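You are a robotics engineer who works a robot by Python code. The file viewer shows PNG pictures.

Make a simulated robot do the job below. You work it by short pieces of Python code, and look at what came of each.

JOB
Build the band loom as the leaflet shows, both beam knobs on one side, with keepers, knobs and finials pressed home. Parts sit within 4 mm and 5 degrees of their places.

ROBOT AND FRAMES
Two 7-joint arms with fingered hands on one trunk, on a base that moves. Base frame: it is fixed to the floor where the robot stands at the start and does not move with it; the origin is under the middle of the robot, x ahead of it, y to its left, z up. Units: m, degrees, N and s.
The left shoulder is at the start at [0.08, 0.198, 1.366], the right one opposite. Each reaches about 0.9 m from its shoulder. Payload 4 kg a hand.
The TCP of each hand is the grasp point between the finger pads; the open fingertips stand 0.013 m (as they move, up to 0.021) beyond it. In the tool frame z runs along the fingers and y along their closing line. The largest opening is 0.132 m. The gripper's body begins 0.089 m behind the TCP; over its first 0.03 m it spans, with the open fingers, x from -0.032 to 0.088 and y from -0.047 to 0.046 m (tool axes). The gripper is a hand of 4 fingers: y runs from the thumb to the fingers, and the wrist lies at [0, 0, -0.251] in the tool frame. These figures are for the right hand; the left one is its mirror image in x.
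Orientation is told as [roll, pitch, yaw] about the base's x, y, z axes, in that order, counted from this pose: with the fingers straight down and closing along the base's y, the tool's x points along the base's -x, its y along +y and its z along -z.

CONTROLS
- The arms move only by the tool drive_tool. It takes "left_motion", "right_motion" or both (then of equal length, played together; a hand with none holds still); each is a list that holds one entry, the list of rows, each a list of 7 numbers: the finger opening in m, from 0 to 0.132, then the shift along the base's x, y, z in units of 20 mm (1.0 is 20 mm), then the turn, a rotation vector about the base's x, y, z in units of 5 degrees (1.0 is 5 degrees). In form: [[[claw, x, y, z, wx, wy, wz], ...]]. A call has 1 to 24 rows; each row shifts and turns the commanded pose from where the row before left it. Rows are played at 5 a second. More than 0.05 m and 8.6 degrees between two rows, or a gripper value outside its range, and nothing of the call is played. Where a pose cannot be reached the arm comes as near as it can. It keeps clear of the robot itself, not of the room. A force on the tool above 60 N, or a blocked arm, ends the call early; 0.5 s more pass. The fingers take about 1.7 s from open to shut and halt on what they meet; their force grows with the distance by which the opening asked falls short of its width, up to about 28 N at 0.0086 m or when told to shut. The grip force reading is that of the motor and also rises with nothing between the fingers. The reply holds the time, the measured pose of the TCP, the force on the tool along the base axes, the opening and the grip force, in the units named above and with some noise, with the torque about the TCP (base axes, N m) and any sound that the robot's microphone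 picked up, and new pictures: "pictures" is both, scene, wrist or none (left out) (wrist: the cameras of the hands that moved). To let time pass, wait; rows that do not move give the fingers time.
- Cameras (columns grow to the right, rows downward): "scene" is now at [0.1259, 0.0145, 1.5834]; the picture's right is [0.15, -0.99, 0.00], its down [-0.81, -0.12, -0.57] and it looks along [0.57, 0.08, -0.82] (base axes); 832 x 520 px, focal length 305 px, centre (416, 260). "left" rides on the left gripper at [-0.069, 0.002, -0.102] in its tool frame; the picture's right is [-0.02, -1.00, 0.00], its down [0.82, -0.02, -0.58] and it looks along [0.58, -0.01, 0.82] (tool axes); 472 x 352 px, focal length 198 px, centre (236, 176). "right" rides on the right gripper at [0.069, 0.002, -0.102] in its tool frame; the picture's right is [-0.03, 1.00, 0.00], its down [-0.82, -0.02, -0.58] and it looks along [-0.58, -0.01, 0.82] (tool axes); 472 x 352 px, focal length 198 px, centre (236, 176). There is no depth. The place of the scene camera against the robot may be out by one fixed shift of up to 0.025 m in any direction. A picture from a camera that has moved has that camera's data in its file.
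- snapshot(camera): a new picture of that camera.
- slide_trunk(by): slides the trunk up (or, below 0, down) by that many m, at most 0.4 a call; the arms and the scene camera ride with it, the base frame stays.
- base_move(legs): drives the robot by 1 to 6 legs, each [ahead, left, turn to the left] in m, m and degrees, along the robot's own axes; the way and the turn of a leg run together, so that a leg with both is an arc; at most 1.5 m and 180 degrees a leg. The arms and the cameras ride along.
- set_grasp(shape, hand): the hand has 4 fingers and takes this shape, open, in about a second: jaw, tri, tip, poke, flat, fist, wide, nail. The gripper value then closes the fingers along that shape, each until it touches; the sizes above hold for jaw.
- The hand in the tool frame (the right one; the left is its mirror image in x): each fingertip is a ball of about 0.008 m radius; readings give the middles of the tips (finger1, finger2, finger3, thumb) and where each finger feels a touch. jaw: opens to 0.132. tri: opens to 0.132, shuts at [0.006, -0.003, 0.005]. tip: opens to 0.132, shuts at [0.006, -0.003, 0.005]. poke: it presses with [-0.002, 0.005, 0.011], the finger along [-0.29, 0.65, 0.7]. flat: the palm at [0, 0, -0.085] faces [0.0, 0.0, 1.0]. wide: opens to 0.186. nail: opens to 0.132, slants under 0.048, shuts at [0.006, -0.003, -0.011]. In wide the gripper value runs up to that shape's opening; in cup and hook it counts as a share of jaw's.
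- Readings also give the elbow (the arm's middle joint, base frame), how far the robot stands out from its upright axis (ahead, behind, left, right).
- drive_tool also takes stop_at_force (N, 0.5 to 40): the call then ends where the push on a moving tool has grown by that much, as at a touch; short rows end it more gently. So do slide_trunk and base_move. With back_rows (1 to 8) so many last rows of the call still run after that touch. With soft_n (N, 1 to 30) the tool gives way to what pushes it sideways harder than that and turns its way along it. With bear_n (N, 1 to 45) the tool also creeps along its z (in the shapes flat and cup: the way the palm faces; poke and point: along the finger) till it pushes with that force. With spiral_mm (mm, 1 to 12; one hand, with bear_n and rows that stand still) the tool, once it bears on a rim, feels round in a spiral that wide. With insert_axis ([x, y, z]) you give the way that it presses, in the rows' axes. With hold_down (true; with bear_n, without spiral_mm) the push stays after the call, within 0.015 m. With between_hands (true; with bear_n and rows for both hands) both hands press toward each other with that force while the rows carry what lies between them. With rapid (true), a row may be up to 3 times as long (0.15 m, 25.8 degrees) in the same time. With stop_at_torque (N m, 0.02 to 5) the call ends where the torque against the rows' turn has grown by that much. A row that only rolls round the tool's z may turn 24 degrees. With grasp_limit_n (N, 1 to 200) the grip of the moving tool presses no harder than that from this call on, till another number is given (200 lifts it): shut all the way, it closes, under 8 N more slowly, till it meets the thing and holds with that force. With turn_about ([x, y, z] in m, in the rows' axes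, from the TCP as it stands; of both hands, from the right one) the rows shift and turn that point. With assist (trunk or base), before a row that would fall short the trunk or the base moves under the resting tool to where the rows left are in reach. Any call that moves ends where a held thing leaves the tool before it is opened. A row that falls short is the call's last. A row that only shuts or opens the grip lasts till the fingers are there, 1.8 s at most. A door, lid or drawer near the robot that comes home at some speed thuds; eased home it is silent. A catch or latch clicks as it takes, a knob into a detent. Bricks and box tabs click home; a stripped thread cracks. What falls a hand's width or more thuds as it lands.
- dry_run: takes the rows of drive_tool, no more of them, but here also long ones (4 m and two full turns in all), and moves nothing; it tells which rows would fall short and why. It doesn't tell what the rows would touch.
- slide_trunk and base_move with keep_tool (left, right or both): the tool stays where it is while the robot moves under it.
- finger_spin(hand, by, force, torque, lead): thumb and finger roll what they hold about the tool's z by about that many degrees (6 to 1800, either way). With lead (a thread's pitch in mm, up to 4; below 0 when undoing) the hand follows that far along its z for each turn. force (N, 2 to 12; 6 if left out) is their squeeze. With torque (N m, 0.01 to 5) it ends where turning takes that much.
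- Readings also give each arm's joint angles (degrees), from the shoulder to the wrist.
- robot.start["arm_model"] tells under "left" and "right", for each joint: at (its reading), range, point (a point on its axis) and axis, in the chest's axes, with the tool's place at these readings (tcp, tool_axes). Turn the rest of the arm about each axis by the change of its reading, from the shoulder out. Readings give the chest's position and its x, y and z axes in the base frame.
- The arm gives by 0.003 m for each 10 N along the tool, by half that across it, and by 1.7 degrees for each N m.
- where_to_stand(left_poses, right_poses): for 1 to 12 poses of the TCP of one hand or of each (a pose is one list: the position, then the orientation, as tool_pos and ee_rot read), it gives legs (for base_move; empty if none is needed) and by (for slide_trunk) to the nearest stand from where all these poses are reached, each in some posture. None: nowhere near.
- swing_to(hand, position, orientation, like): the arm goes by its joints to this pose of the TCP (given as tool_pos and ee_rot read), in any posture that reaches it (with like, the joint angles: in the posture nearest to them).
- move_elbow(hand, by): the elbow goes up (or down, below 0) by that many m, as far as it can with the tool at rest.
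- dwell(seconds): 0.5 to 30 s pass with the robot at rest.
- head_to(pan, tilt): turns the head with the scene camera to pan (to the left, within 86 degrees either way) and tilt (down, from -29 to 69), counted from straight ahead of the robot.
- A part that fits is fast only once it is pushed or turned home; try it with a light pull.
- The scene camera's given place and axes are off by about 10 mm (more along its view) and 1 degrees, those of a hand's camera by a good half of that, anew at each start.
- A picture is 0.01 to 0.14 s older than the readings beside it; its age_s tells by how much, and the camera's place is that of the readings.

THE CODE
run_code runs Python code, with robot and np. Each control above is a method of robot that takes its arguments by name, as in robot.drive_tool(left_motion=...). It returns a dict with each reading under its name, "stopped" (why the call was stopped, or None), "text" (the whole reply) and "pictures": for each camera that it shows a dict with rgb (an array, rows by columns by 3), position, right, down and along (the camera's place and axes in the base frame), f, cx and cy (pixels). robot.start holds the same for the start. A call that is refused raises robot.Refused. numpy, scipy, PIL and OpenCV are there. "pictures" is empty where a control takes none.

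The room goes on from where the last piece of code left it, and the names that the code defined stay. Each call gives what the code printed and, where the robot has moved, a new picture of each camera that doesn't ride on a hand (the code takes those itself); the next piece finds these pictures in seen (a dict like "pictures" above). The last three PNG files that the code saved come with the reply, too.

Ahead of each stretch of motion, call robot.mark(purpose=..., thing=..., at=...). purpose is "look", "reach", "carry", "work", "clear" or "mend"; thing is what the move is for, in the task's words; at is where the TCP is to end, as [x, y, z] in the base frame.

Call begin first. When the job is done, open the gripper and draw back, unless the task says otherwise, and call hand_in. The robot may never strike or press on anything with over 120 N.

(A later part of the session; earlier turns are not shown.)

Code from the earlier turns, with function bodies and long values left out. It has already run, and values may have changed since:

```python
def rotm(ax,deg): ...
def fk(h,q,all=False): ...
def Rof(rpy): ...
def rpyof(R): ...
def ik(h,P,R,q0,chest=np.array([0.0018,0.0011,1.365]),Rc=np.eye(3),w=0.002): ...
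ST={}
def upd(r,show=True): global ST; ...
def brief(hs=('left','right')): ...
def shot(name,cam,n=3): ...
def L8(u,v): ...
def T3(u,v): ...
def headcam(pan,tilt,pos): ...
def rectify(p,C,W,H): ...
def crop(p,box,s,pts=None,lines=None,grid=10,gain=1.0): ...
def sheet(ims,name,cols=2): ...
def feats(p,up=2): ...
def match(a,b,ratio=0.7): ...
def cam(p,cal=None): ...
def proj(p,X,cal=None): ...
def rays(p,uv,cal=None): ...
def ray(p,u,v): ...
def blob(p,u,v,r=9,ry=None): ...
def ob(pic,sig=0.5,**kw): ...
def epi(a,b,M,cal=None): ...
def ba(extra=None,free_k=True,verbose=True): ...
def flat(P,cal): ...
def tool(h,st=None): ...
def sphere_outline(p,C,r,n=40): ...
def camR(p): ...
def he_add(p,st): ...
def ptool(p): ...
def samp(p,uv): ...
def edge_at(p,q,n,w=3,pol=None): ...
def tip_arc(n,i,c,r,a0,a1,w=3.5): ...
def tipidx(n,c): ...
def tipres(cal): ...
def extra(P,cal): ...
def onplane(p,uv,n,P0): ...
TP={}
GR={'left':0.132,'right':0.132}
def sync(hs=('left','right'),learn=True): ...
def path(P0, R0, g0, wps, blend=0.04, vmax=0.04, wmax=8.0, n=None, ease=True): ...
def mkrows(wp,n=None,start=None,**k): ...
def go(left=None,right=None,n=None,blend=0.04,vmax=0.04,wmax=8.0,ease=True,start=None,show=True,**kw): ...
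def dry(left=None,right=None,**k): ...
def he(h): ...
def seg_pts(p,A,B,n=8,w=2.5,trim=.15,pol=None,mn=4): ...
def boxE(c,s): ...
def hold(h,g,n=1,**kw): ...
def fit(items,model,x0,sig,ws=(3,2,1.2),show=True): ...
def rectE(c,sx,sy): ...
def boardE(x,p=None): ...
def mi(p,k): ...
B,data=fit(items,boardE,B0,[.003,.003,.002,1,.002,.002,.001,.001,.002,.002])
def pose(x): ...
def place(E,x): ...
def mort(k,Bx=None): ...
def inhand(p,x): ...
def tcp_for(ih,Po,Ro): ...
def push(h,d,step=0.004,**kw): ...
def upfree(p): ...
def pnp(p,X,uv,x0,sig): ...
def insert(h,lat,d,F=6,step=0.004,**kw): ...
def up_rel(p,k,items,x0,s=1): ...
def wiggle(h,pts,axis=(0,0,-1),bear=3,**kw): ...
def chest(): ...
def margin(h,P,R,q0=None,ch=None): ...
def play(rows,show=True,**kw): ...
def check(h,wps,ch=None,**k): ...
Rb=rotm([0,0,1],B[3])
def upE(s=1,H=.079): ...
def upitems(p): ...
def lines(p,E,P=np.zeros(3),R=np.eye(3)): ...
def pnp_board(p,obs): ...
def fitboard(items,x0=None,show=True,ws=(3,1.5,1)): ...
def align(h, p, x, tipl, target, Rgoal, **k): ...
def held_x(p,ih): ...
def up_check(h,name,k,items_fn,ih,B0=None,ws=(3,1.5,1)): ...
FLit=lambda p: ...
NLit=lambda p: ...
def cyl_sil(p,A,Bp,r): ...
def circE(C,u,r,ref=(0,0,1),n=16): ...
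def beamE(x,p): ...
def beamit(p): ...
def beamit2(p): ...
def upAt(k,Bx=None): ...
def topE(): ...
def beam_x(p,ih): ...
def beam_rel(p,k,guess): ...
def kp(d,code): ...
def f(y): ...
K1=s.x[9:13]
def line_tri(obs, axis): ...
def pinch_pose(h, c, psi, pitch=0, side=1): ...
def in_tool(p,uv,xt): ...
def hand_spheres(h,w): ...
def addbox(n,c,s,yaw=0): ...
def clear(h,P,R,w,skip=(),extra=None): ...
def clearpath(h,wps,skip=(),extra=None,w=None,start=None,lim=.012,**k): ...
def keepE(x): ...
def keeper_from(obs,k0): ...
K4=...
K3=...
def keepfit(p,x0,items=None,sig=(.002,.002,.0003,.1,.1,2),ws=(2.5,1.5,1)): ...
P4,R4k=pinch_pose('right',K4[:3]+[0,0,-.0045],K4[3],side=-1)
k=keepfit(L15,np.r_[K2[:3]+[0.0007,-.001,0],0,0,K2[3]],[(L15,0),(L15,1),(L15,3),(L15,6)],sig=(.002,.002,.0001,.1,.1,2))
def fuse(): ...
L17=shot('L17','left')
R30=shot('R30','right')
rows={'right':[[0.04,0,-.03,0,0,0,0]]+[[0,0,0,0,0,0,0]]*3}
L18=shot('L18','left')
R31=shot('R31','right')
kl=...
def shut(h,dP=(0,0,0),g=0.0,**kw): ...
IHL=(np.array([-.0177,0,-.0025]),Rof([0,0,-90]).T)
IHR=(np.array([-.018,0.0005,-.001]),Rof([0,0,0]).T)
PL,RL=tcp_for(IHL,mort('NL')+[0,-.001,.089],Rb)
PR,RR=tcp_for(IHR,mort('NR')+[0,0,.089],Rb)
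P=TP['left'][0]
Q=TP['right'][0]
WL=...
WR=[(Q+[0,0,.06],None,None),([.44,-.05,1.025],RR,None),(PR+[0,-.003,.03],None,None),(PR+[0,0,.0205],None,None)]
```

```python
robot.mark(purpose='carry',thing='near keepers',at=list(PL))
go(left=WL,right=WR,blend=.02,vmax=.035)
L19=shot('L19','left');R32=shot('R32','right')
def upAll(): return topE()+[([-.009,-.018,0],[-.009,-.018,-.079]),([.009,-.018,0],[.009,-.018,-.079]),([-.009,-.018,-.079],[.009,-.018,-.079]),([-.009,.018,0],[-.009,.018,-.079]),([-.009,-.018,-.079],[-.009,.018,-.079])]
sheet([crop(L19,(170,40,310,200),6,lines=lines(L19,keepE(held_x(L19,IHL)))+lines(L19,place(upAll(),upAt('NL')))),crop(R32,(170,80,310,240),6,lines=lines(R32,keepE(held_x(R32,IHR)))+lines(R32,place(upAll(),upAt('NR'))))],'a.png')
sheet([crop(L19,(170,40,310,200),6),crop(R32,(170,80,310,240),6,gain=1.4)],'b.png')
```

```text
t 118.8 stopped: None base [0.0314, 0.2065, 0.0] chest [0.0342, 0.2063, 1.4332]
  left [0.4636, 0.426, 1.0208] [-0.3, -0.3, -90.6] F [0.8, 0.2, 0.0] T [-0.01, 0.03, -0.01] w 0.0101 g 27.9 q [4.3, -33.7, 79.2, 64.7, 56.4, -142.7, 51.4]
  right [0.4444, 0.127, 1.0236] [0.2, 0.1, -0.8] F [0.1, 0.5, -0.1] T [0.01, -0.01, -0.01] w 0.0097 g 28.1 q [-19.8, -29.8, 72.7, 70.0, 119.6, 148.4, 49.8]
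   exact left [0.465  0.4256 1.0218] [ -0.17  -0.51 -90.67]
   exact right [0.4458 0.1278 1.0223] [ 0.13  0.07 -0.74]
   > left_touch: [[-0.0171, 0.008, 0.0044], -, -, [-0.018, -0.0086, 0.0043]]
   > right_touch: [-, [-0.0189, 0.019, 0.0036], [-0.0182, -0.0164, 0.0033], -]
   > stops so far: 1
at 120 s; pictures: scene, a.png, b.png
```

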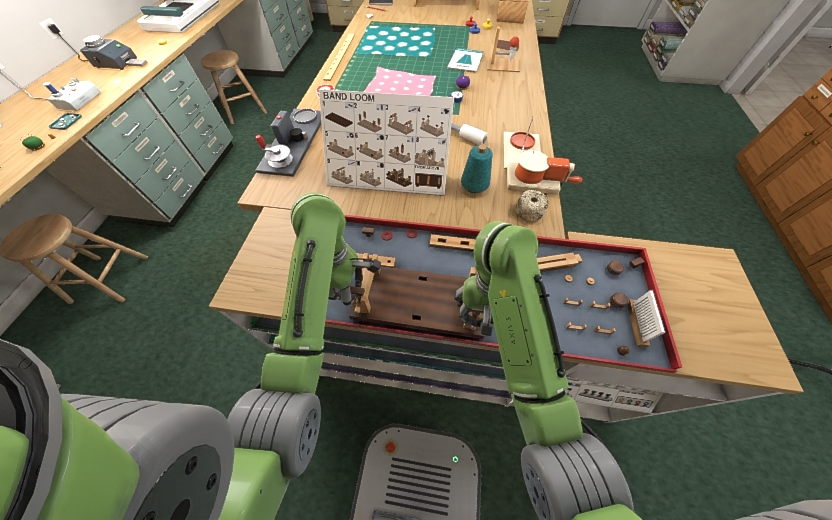

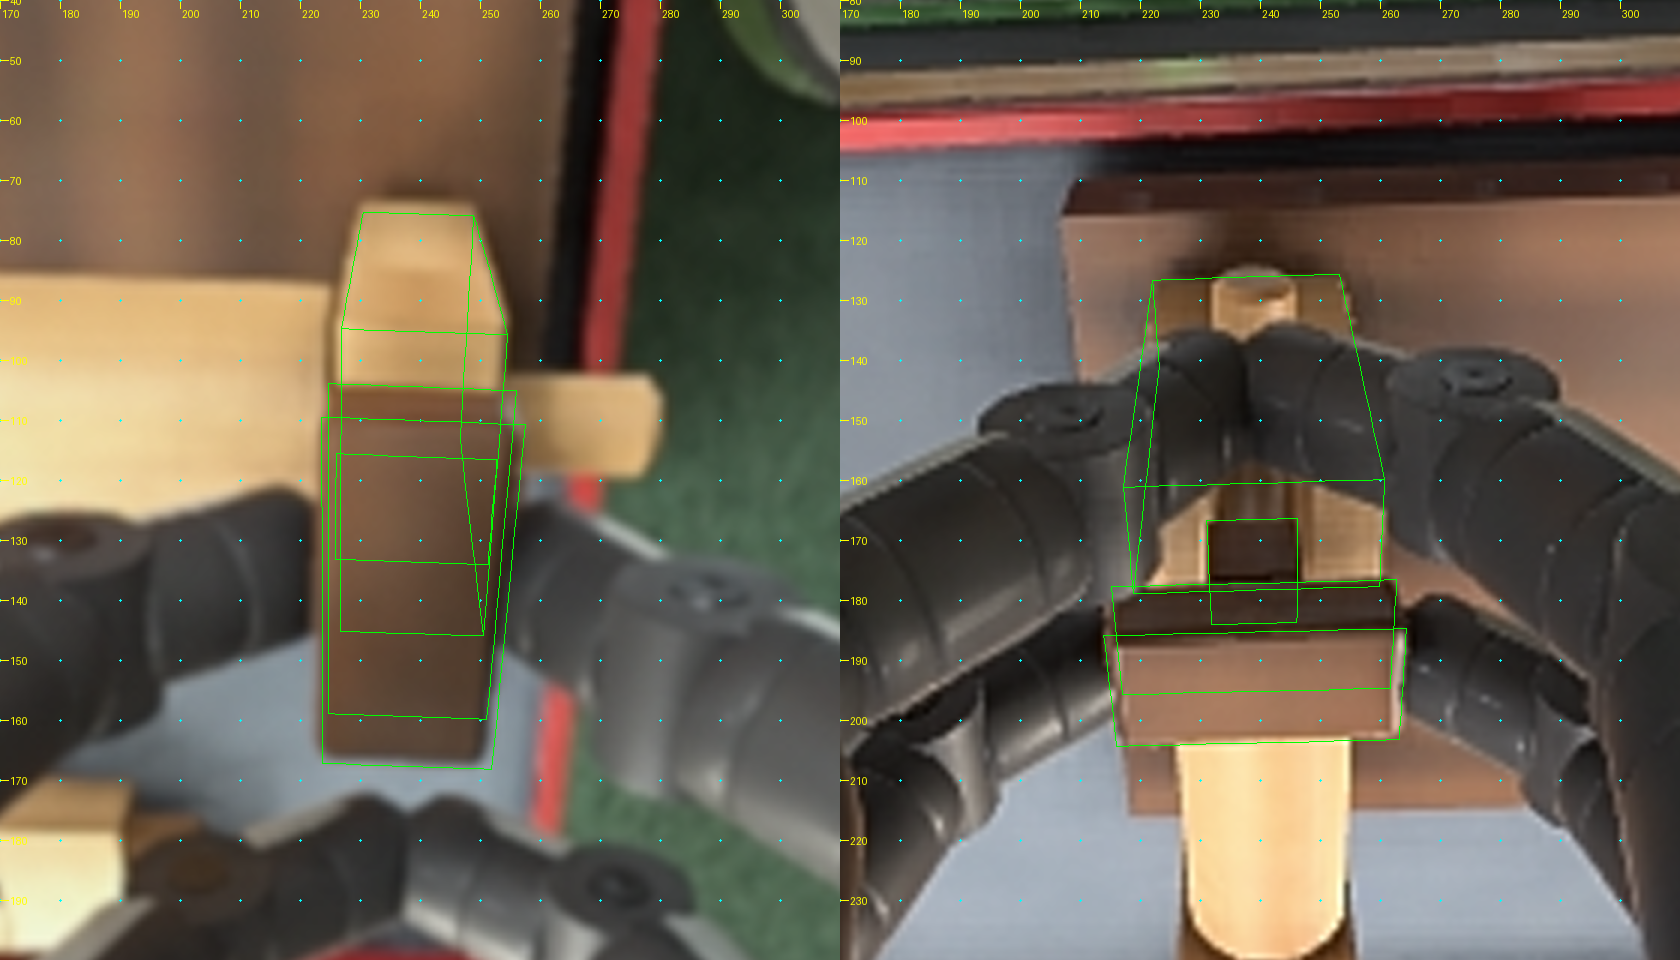

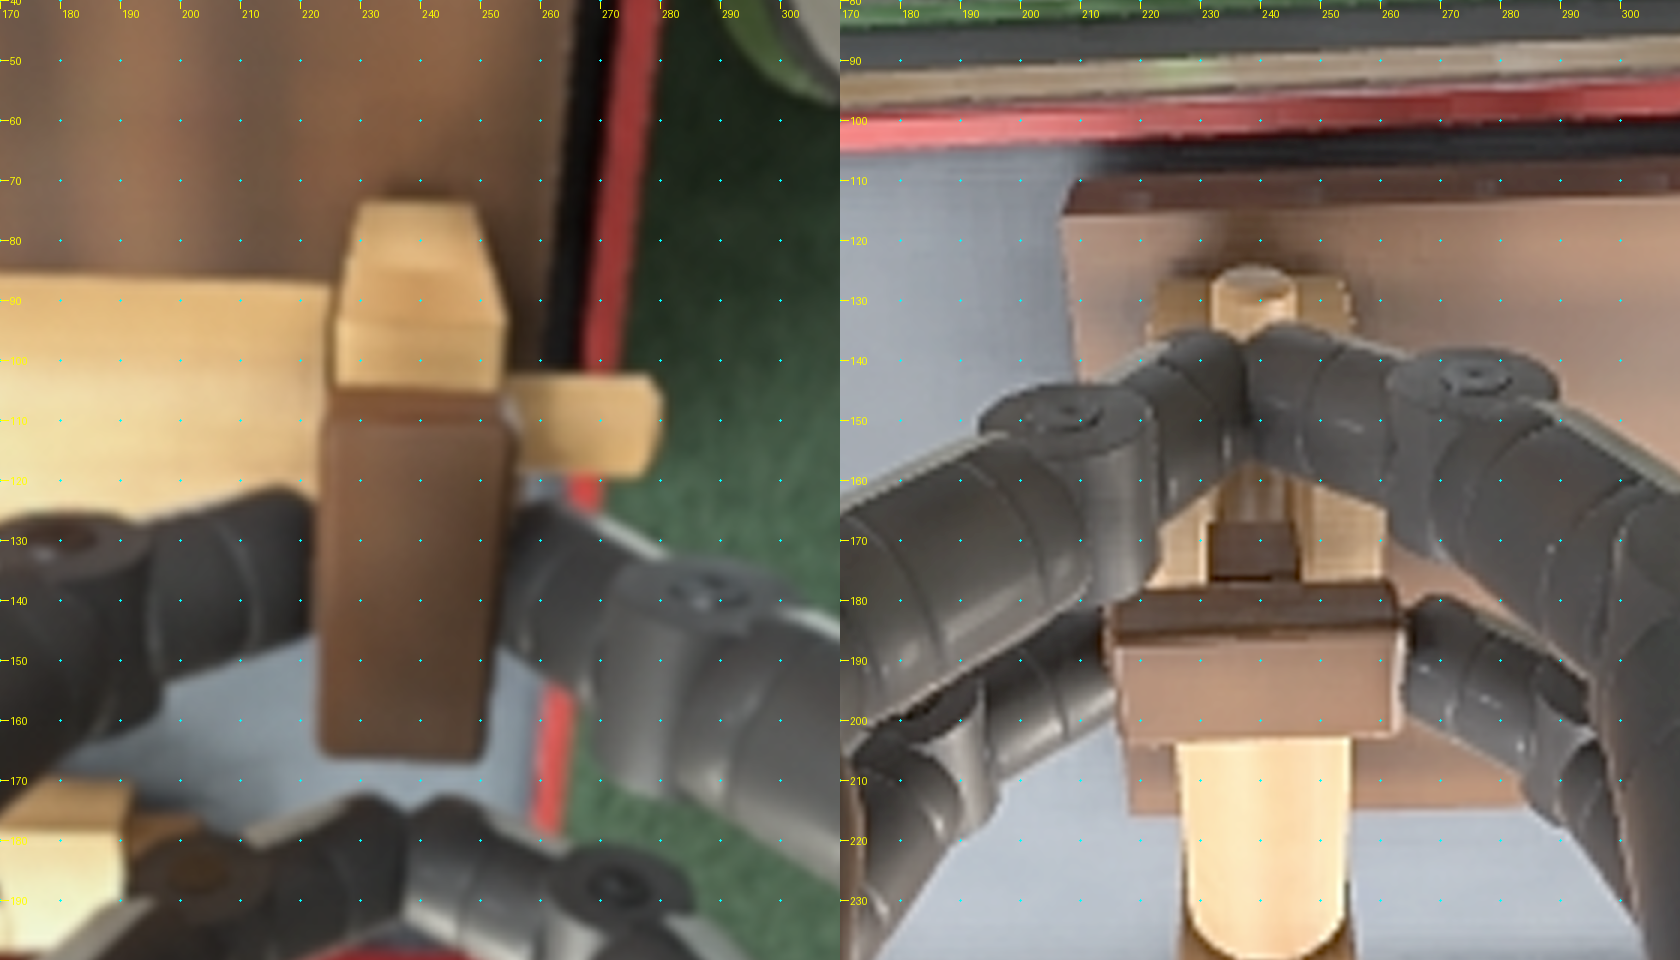

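```python
robot.mark(purpose='work',thing='near left keeper',at=list(PL))
r=insert('left',[-.0008,-.0003,0],[0,0,-.026],F=14)
L20=shot('L20','left');crop(L20,(170,40,310,200),5).save('a.png')
```

```text
t 121.9 stopped: None base [0.0314, 0.2065, 0.0] chest [0.0329, 0.2068, 1.4334]
  left [0.4632, 0.4262, 0.9991] [0.1, -0.5, -90.6] F [-0.4, 0.3, 7.5] T [-0.13, 0.03, -0.05] w 0.0102 g 28.0 q [4.5, -32.5, 74.4, 66.0, 53.0, -137.9, 47.8]
   exact left [0.463  0.4263 1.    ] [  0.06  -0.61 -90.63]
   > left_touch: [[-0.019, 0.0095, 0.0039], -, -, [-0.0191, -0.0094, 0.0043]]
   > right_touch: [-, [-0.0185, 0.0193, 0.0036], [-0.0181, -0.0169, 0.0041], -]
   > heard: snap
   > stops so far: 1
   went [-0.002   0.0007 -0.0218]
at 122 s; pictures: scene, a.png
```

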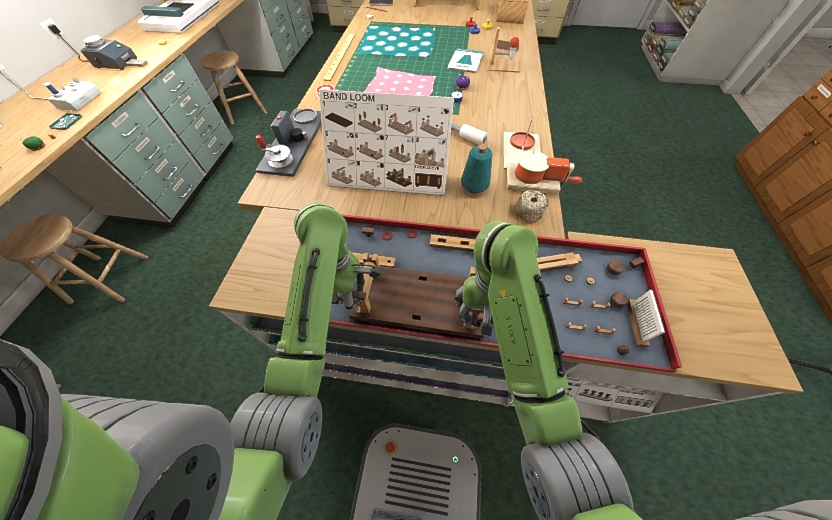

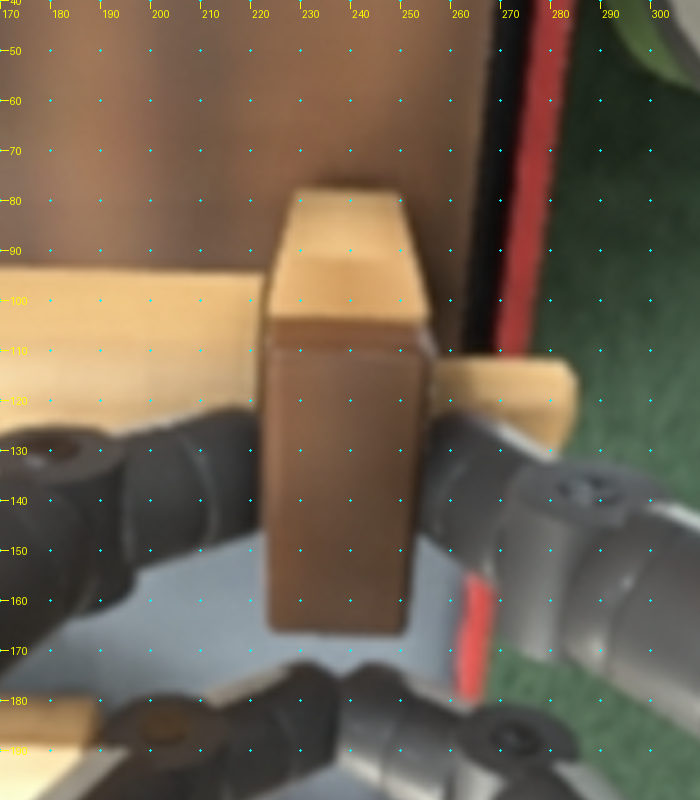

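```python
robot.mark(purpose='clear',thing='near left keeper',at=list(PL+[0,0,.002]))
play({'left':[[0.012,0,0,.08,0,0,0],[0.032,0,0,0,0,0,0]]},show=False)
robot.mark(purpose='work',thing='near right keeper',at=list(PR))
r=insert('right',[-.0018,.0006,0],[0,0,-.025],F=14)
R33=shot('R33','right');crop(R33,(170,80,310,240),5,gain=1.4).save('a.png')
```

```text
t 126.5 stopped: None base [0.0314, 0.2065, 0.0] chest [0.033, 0.2067, 1.4333]
  right [0.4433, 0.1276, 1.0014] [0.2, -0.4, -0.7] F [1.2, -1.9, 5.5] T [0.02, -0.11, -0.03] w 0.0098 g 27.8 q [-20.1, -28.2, 66.5, 73.0, 123.3, 143.8, 53.8]
   exact right [0.4438 0.1272 1.0006] [ 0.1  -0.38 -0.84]
   > left_touch: [[-0.0183, 0.0245, 0.0146], -, -, -]
   > right_touch: [-, [-0.0177, 0.0192, 0.0044], [-0.018, -0.0175, 0.0046], -]
   > heard: snap
   > stops so far: 1
   went [-0.0009  0.001  -0.0217]
at 127 s; pictures: scene, a.png
```

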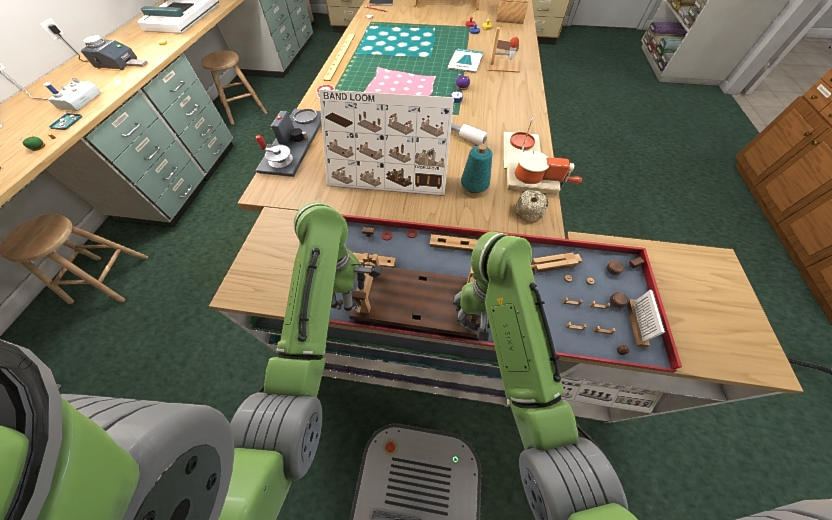

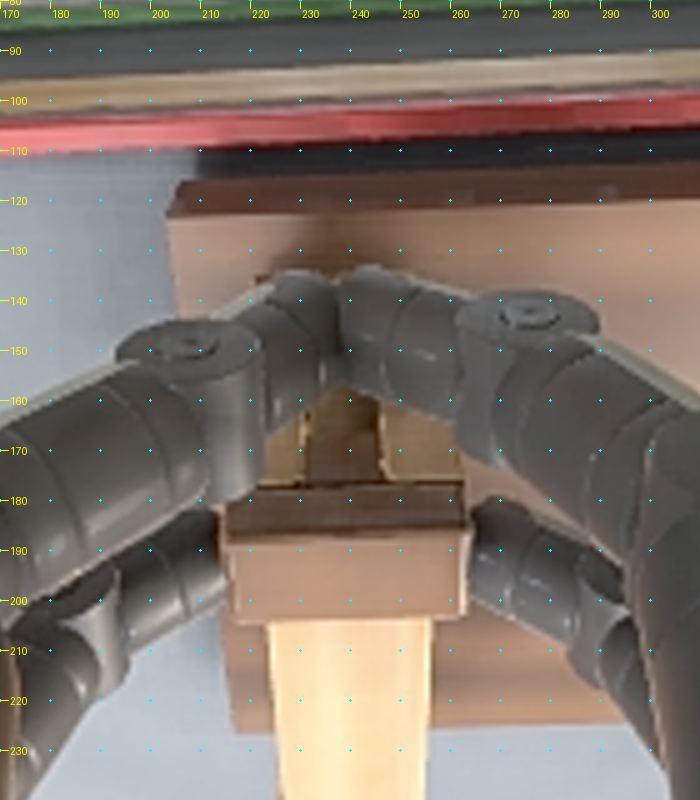

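```python
for k_ in('NL','NR'): addbox('kp'+k_,mort(k_)+[0,0,.084],[.018,.036,.010],B[3])
robot.mark(purpose='clear',thing='near right keeper',at=[0.444,0.127,1.035])
play({'right':[[0.015,0,0,.08,0,0,0],[0.048,0,0,0,0,0,0]]},show=False)
fuse();P=TP['left'][0];Q=TP['right'][0]
WL=[(P+[0,0,.03],None,None),(P+[.05,.09,.035],None,None)];WR=[(Q+[0,0,.03],None,None),(Q+[.05,-.07,.035],[0,0,30],.04)]
clearpath('left',WL,blend=.012);clearpath('right',WR,blend=.012);dry(left=WL,right=WR,blend=.012)
robot.mark(purpose='reach',thing='far keepers',at=[0.724,0.476,0.912])
go(left=WL,right=WR,blend=.012)
upd(robot.base_move(legs=[[0.07,-0.137,0]]));sync(learn=False)
```

```text
clearance left {'upNL': 7.4, 'beamL': 3.9, 'kpNL': 6.7}
clearance right {'upNR': 4.4, 'kpNR': 4.1}
6 rows; every row is in reach
left fingertips at the last pose, as now bent (base frame): [[0.539, 0.498, 1.026], [0.537, 0.534, 1.026], [0.489, 0.535, 1.026], [0.489, 0.498, 1.026]]
right fingertips at the last pose, as now bent (base frame): [[0.461, 0.075, 1.029], [0.492, 0.094, 1.029], [0.524, 0.038, 1.029], [0.493, 0.021, 1.029]]
t 130.2 stopped: None base [0.0314, 0.2065, 0.0] chest [0.0357, 0.2073, 1.4309]
  left [0.5119, 0.517, 1.0329] [-0.2, -0.5, -90.6] F [-0.8, 0.1, -0.5] T [-0.01, 0.01, 0.02] w 0.0324 g 0.0 q [16.5, -15.4, 72.9, 53.5, 58.0, -144.7, 40.9]
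  right [0.4937, 0.0574, 1.0332] [0.2, 0.1, 30.1] F [-0.6, 1.2, -0.2] T [0.0, 0.01, -0.02] w 0.0393 g 0.1 q [-7.6, -25.4, 79.8, 56.3, 123.4, 143.7, 10.5]
   exact left [0.5129 0.5172 1.0343] [ -0.22  -0.47 -90.55]
   exact right [0.4942 0.0584 1.0327] [ 0.22 -0.03 30.26]
   > stops so far: 1
t 132.1 stopped: None base [0.0995, 0.0668, -0.3] chest [0.1065, 0.0633, 1.4307]
  left [0.5835, 0.3756, 1.0323] [-0.4, -0.3, -90.6] F [0.7, -0.3, 0.8] T [0.04, 0.0, -0.02] w 0.0324 g 0.1 q [16.4, -15.2, 72.7, 53.5, 57.8, -144.5, 40.8]
  right [0.5637, -0.0837, 1.0327] [0.2, 0.1, 30.0] F [-0.7, -0.7, 0.6] T [0.03, 0.0, -0.02] w 0.0393 g 0.1 q [-7.7, -25.4, 79.9, 56.3, 123.3, 143.8, 10.6]
at 132 s; pictures: scene
```

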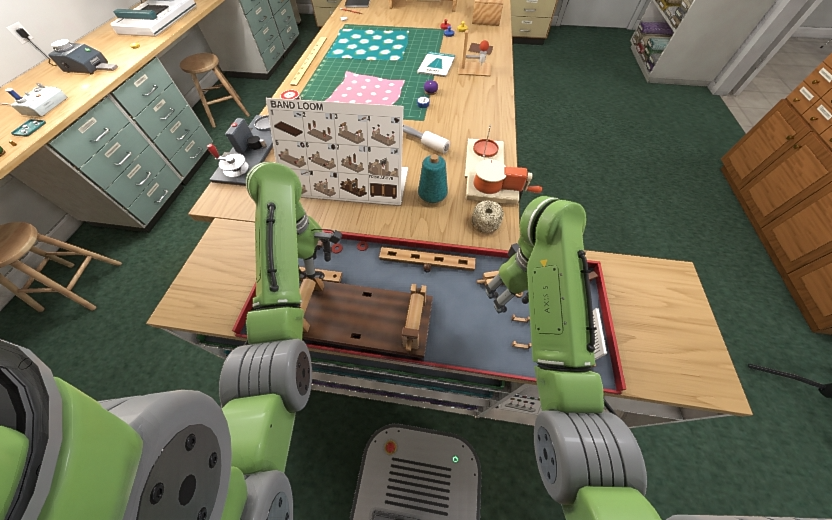

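```python
P1,R1k=pinch_pose('left',K1[:3]+[0,0,-.0063],K1[3]-90)
u3=rotm([0,0,1],K3[3])@[0,1,0]
P3,R3k=pinch_pose('right',K3[:3]-.002*u3+[0,0,-.004],K3[3]+90);print(P1,P3)
fuse()
WL=[([.66,.44,1.03],None,None),(P1+[0,0,.095],R1k,0.032)];WR=[([.65,-.22,1.025],[0,0,85],None),(P3+[0,0,.095],R3k,0.031)]
clearpath('left',WL+[(P1,None,None)]);clearpath('right',WR+[(P3,None,None)]);dry(left=WL,right=WR)
go(left=WL,right=WR)
upd(robot.slide_trunk(by=-0.05));sync(learn=False)
L21=shot('L21','left');R34=shot('R34','right')
k1=np.r_[K1[:3],0,0,K1[3]];k3=np.r_[K3[:3],0,0,K3[3]]
sheet([crop(L21,(160,0,320,160),5,lines=lines(L21,keepE(k1))),crop(R34,(160,40,320,200),5,lines=lines(R34,keepE(k3)))],'a.png')
```

```text
[0.7242 0.4761 0.9115] [ 0.7163 -0.3184  0.9124]
clearance left {'floor': 11.5, 'farrim': 2.9}
clearance right {'farrim': 6.0, 'rightrim': 0.6, 'knob1': 4.1}
13 rows; every row is in reach
left fingertips at the last pose, as now bent (base frame): [[0.747, 0.46, 1.004], [0.746, 0.496, 1.003], [0.698, 0.496, 1.003], [0.699, 0.459, 1.004]]
right fingertips at the last pose, as now bent (base frame): [[0.699, -0.347, 1.006], [0.681, -0.316, 1.006], [0.73, -0.287, 1.006], [0.748, -0.318, 1.006]]
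t 135.8 stopped: None base [0.0994, 0.0669, -0.3] chest [0.1054, 0.0671, 1.4229]
  left [0.7219, 0.4777, 1.0067] [0.1, 0.1, -89.3] F [-1.0, 0.3, 0.2] T [-0.01, 0.0, 0.0] w 0.0324 g 0.2 q [22.1, 36.7, 31.4, 29.1, 40.7, -119.6, 19.7]
  right [0.7149, -0.3171, 1.0084] [-0.1, -0.3, 120.4] F [-0.1, 0.6, 0.7] T [0.0, 0.04, 0.01] w 0.0327 g 0.1 q [19.2, 30.1, 49.2, 13.8, 143.0, 113.7, -87.3]
   exact left [0.7223 0.4779 1.0076] [  0.08   0.13 -89.23]
   exact right [ 0.7157 -0.3168  1.0079] [ -0.23  -0.34 120.41]
   > stops so far: 1
t 137.0 stopped: None base [0.0994, 0.0669, -0.3] chest [0.1062, 0.0675, 1.3743]
  left [0.7218, 0.4787, 0.9585] [0.1, 0.1, -89.3] F [-0.2, -0.5, -0.3] T [0.0, 0.0, -0.03] w 0.0324 g 0.1 q [22.1, 36.9, 30.9, 29.3, 40.6, -119.4, 19.6]
  right [0.7137, -0.3167, 0.957] [-0.2, -0.3, 120.4] F [0.1, 0.4, 0.0] T [0.05, 0.03, 0.02] w 0.0327 g 0.1 q [19.2, 30.1, 48.5, 14.5, 142.9, 113.8, -87.3]
at 137 s; pictures: scene, a.png
```

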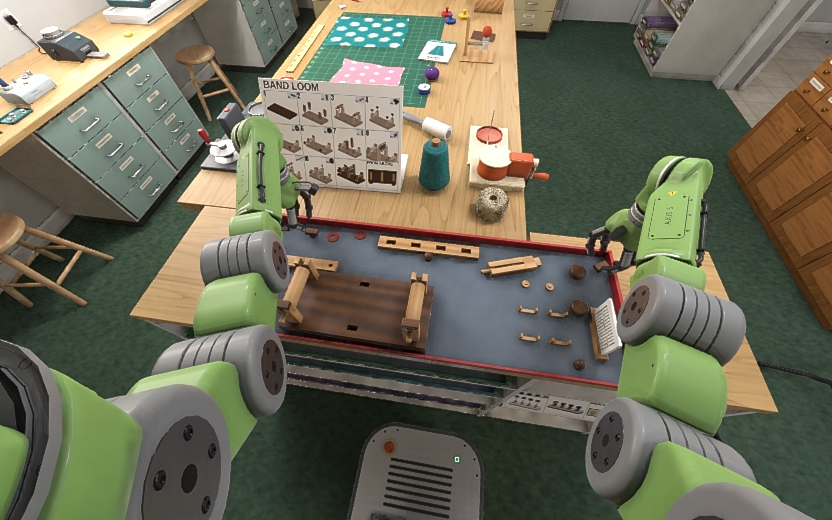

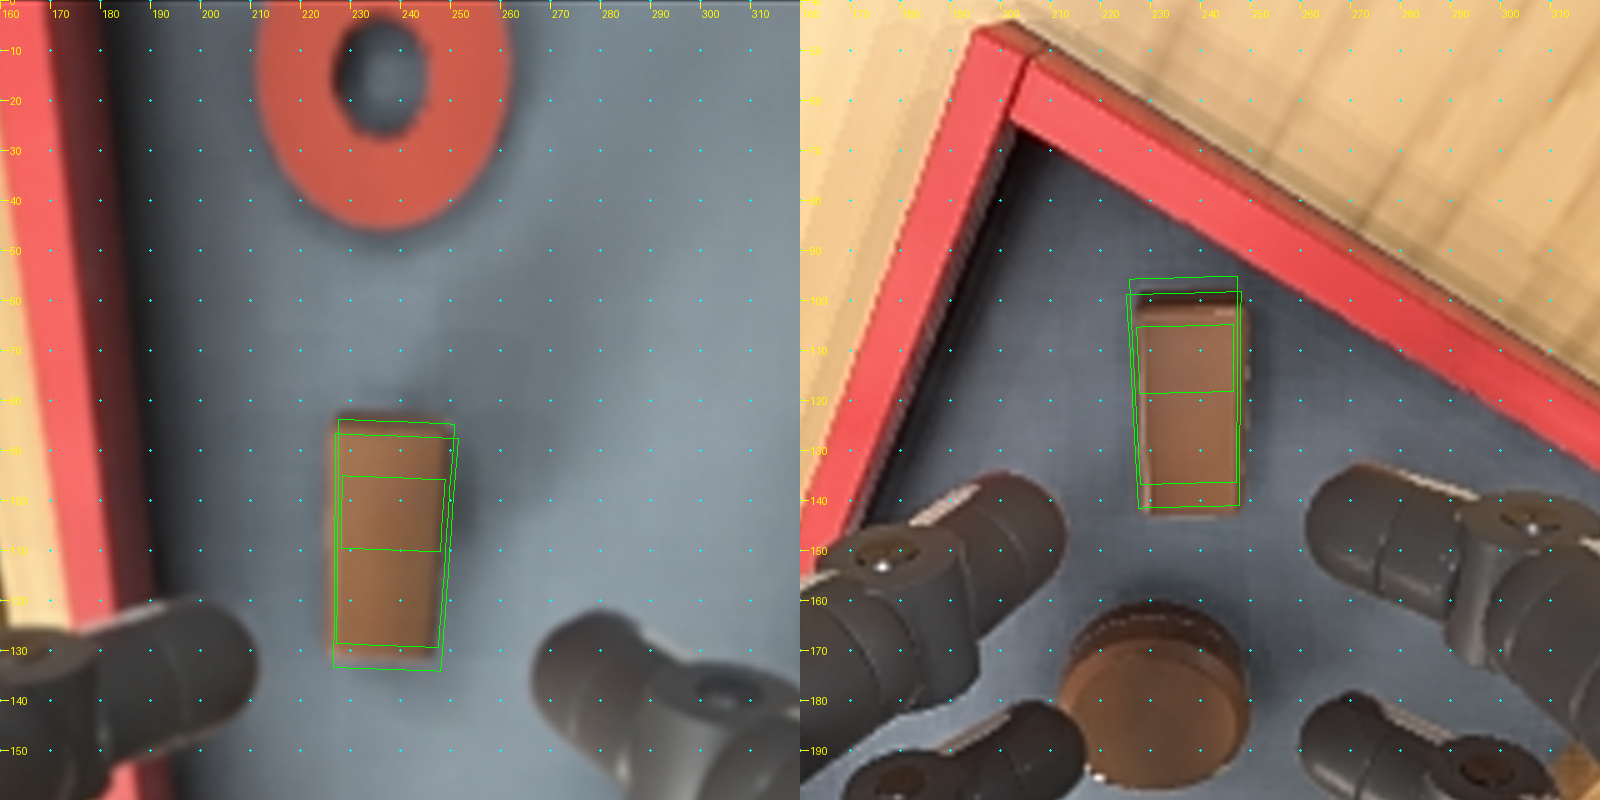

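```python
kit=lambda p:[(p,2),(p,1),(p,3),(p,4)]
k1=keepfit(L21,k1+[.001,-.001,0,0,0,0],kit(L21),sig=(.002,.002,.0001,.1,.1,2));k3=keepfit(R34,k3+[-.002,.001,0,0,0,0],kit(R34),sig=(.002,.002,.0001,.1,.1,2))
P1,R1k=pinch_pose('left',k1[:3]+[0,0,-.006],k1[5]-90)
P3,R3k=pinch_pose('right',k3[:3]+[0,0,-.004],k3[5]+90)
WL=[(P1+[0,0,.025],R1k,0.029),(P1,None,0.028)];WR=[(P3+[0,0,.025],R3k,0.028),(P3,None,0.027)]
clearpath('left',WL);clearpath('right',WR);print(clear('right',P3,R3k,0.0)['knob1'])
go(left=WL,right=WR,vmax=.02)
L22=shot('L22','left');R35=shot('R35','right')
sheet([crop(L22,(170,70,310,200),6,lines=lines(L22,keepE(k1)[:4])),crop(R35,(170,80,310,230),6,lines=lines(R35,keepE(k3)[:4]))],'a.png')
```

```text
fit [ 0.7254  0.4564  0.9127 -0.0016 -0.0005  0.9086] 
 sd [0.0001 0.0002 0.0001 0.1    0.1    0.6901] 
 res [(2, -0.53), (1, -0.05), (3, 0.05), (4, -0.33)]
fit [ 0.7226 -0.3312  0.9114 -0.0027 -0.0003 29.1977] 
 sd [0.0001 0.0001 0.0001 0.1001 0.1    0.7105] 
 res [(2, -0.26), (1, -0.04), (3, 0.02), (4, -0.13)]
clearance left {'floor': 11.7, 'farrim': 2.9}
clearance right {'farrim': 8.2, 'rightrim': 4.4, 'knob1': 0.7}
0.0005199796606867035
t 139.0 stopped: None base [0.0994, 0.0669, -0.3] chest [0.1062, 0.0675, 1.3742]
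  left [0.7241, 0.4745, 0.9102] [-0.1, 0.0, -89.2] F [-0.6, -0.1, 1.1] T [0.0, -0.03, -0.02] w 0.0281 g 0.0 q [21.7, 39.8, 22.5, 28.0, 35.4, -109.8, 14.8]
  right [0.7154, -0.3177, 0.915] [0.1, 0.1, 119.3] F [0.7, -0.1, 0.6] T [0.03, 0.0, -0.02] w 0.027 g 0.0 q [19.1, 31.1, 41.0, 16.3, 145.8, 107.1, -82.8]
   exact left [0.7229 0.4743 0.9114] [ -0.03  -0.06 -89.23]
   exact right [ 0.7142 -0.3176  0.9163] [  0.11   0.08 119.37]
   > left_touch: [[-0.0184, 0.0423, -0.0033], -, -, -]
   > stops so far: 1
at 139 s; pictures: scene, a.png
```

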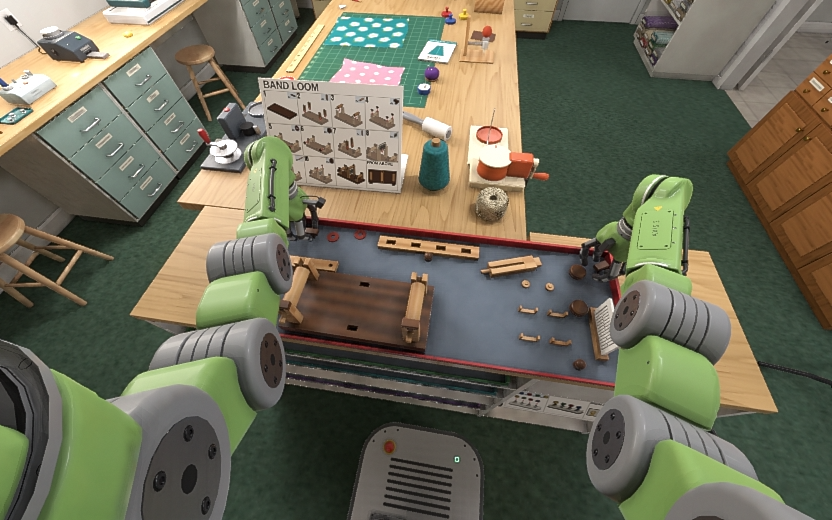

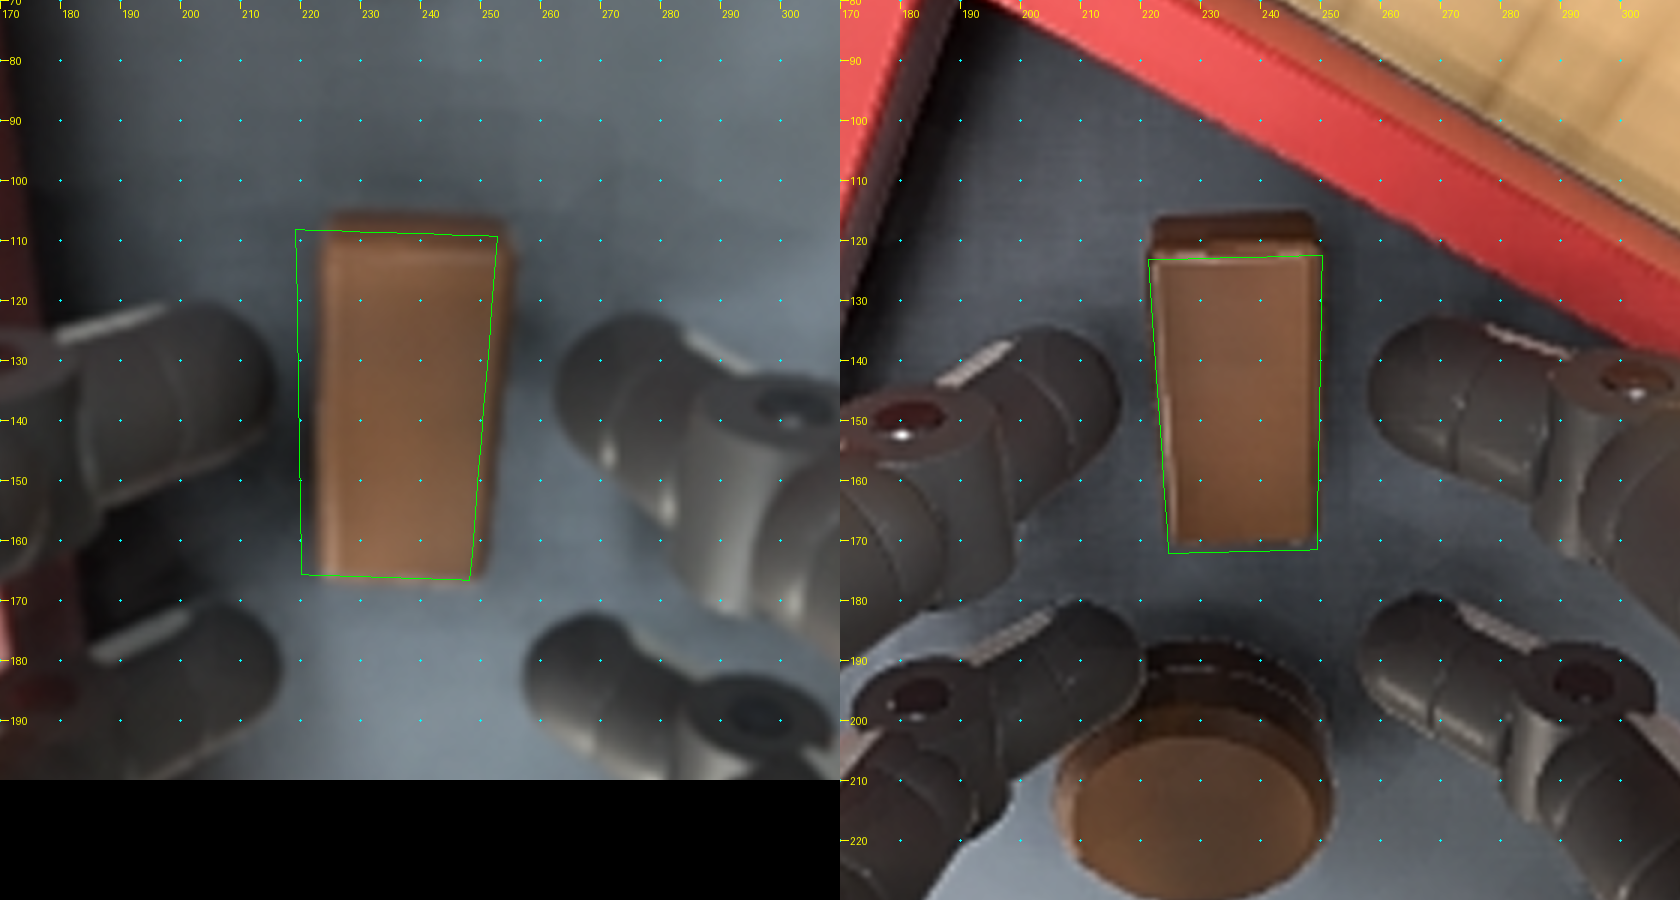

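```python
d=rotm([0,0,1],k3[5])@[.001,-.0008,-.0025]
play({'left':[[0.024,0,0,.02,0,0,0],[0,0,0,0,0,0,0]],'right':[[0.024]+list(d/.02)+[0,0,0],[0,0,0,0,0,0,0]]})
L23=shot('L23','left');R36=shot('R36','right')
sheet([crop(L23,(170,70,310,200),6),crop(R36,(170,80,310,230),6)],'a.png')
```

```text
t 140.8 stopped: None base [0.0994, 0.0669, -0.3] chest [0.1064, 0.0676, 1.3743]
  left [0.7236, 0.4749, 0.9105] [-0.1, 0.1, -89.2] F [0.9, 0.9, -0.5] T [-0.01, 0.03, -0.02] w 0.0193 g 27.6 q [21.8, 39.6, 22.8, 28.0, 35.5, -110.0, 14.8]
  right [0.7159, -0.3193, 0.9143] [0.1, 0.1, 119.3] F [0.0, 1.3, 0.8] T [0.0, -0.01, -0.02] w 0.0092 g 26.0 q [19.0, 31.9, 39.9, 16.2, 146.1, 106.5, -82.5]
   exact left [0.7224 0.4747 0.9118] [ -0.09  -0.03 -89.22]
   exact right [ 0.7153 -0.3168  0.9128] [  0.08   0.04 119.24]
   > left_touch: [[-0.0181, 0.0077, 0.0031], -, -, [-0.0191, -0.0107, 0.0036]]
   > right_touch: [[0.0174, 0.0086, 0.0049], -, -, [0.0183, -0.0091, 0.0053]]
   > stops so far: 1
at 141 s; pictures: scene, a.png
```

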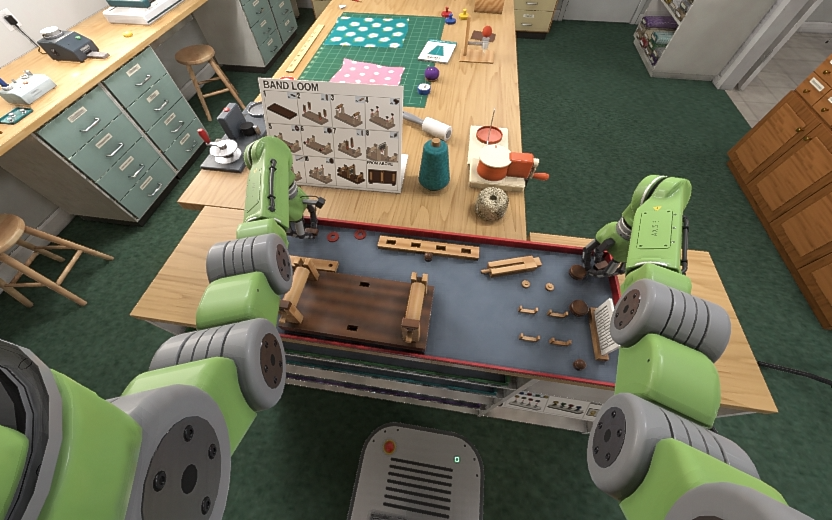

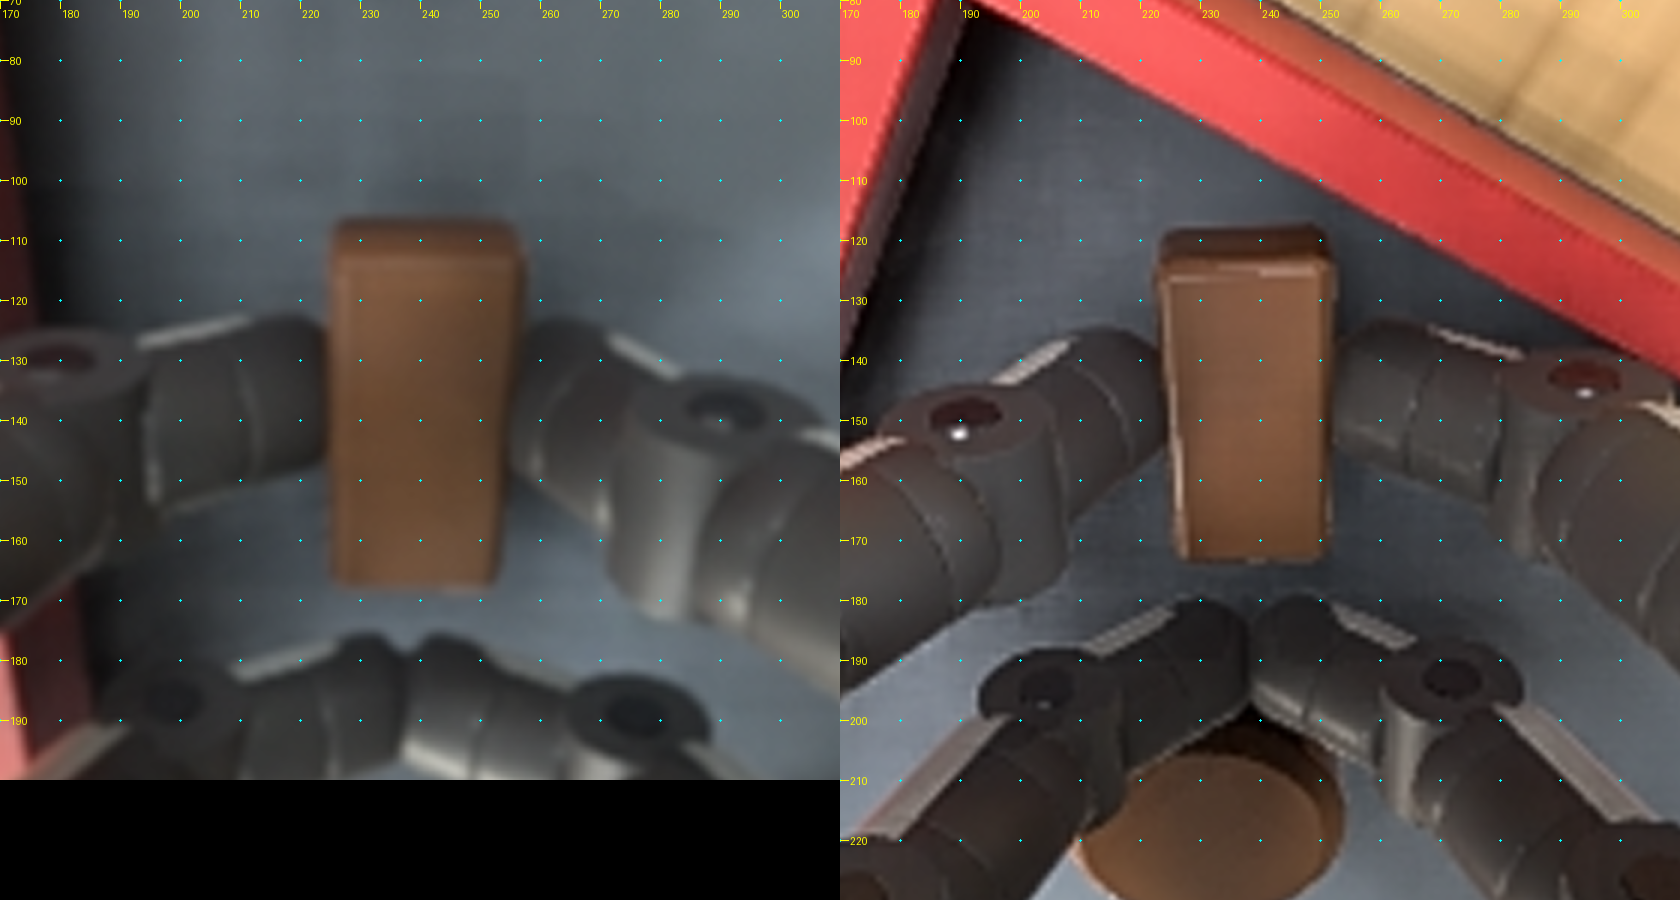

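```python
kit2=lambda p:[(p,2),(p,1,.1,.3),(p,3,.1,.3),(p,1,.7,.9),(p,3,.7,.9),(p,4)]
def keep_inhand(p,h,z0,yaw):
    P,R=ptool(p);x=keepfit(p,np.r_[P+R@[.018 if h=='right' else -.018,0,z0],0,0,yaw],kit2(p),sig=(.002,.002,.0002,.1,.1,1.5));ih=inhand(p,x);print(ih[0]);return ih
IHL=keep_inhand(L23,'left',-.002,0.8);IHR=keep_inhand(R36,'right',.001,29.2)
PL,RL=tcp_for(IHL,mort('FL')+[0,-.001,.089],Rb);PR,RR=tcp_for(IHR,mort('FR')+[0,0,.089],Rb);print(PL,rpyof(RL),PR,rpyof(RR))
fuse();P=TP['left'][0];Q=TP['right'][0]
WL=[(P+[-.004,0,.05],None,None),([.66,.45,1.035],RL,None),(PL+[0.003,0,.032],None,None),(PL+[0,0,.0205],None,None)]
WR=[(Q+[0,0.002,.05],None,None),([.63,0.0,1.035],RR,None),(PR+[0,-.003,.032],None,None),(PR+[0,0,.0205],None,None)]
clearpath('left',WL,w=.018,extra=[[-.018,0,.014,.009]],blend=.02);clearpath('right',WR,w=.018,extra=[[.018,0,.017,.009]],blend=.02)
dry(left=WL,right=WR,blend=.02)
robot.mark(purpose='carry',thing='far keepers',at=list(PL))
go(left=WL,right=WR,blend=.02)
L24=shot('L24','left');R37=shot('R37','right')
sheet([crop(L24,(170,40,310,200),6,lines=lines(L24,keepE(held_x(L24,IHL))[:8])+lines(L24,place(upAll()[:7],upAt('FL')))),crop(R37,(170,50,310,210),6,lines=lines(R37,keepE(held_x(R37,IHR))[:8])+lines(R37,place(upAll()[:7],upAt('FR'))))],'a.png')
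```

```text
fit [ 0.7219  0.458   0.9135 -0.0112  0.0021  1.1005] 
 sd [0.0001 0.0002 0.0003 0.1013 0.1    0.2974] 
 res [(2, -0.34), (1, -0.05), (3, 0.19), (1, 0.14), (3, 0.0), (4, -0.22)]
[-0.0167 -0.0007 -0.0018]
fit [ 0.7231 -0.3319  0.9118  0.0063  0.004  29.131 ] 
 sd [0.0001 0.0001 0.0002 0.1003 0.1001 0.4221] 
 res [(2, 0.29), (1, -0.19), (3, 0.04), (1, -0.11), (3, -0.57), (4, 0.07)]
[0.017  0.0006 0.001 ]
[0.5813 0.4232 1.0007] [ -0.0907  -0.016  -90.821 ] [0.5786 0.1445 1.0035] [ 0.0802  0.0438 89.6058]
clearance left {'floor': 3.4, 'farrim': 7.2, 'upFL': 5.7}
clearance right {'floor': 5.7, 'rightrim': 6.6, 'upFR': 5.5, 'knob1': 4.5}
15 rows; every row is in reach
left fingertips at the last pose, as now bent (base frame): [[0.595, 0.406, 1.02], [0.586, 0.442, 1.022], [0.577, 0.443, 1.022], [0.568, 0.406, 1.019]]
right fingertips at the last pose, as now bent (base frame): [[0.562, 0.127, 1.018], [0.572, 0.163, 1.018], [0.584, 0.163, 1.018], [0.593, 0.126, 1.018]]
t 144.9 stopped: None base [0.0994, 0.0669, -0.3] chest [0.1032, 0.0683, 1.375]
  left [0.5823, 0.4251, 1.0212] [-0.4, -0.3, -90.7] F [0.2, -0.1, -0.3] T [-0.04, 0.0, 0.03] w 0.0193 g 27.6 q [22.1, -12.5, 83.8, 40.9, 59.8, -147.4, 37.3]
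  right [0.5772, 0.1442, 1.022] [0.1, 0.1, 89.3] F [-0.7, 0.5, -0.1] T [-0.02, 0.0, -0.02] w 0.0109 g 28.6 q [-35.1, 4.4, 69.3, 38.0, 121.6, 145.7, -22.8]
   exact left [0.5836 0.4232 1.0216] [ -0.29  -0.29 -90.63]
   exact right [0.579  0.1463 1.0215] [ 0.08  0.12 89.27]
   > left_touch: [[-0.0186, 0.0083, 0.0035], -, -, [-0.0195, -0.0098, 0.003]]
   > right_touch: [[0.0174, 0.0093, 0.0027], -, -, [0.0174, -0.0095, 0.0044]]
   > stops so far: 1
at 145 s; pictures: scene, a.png
```

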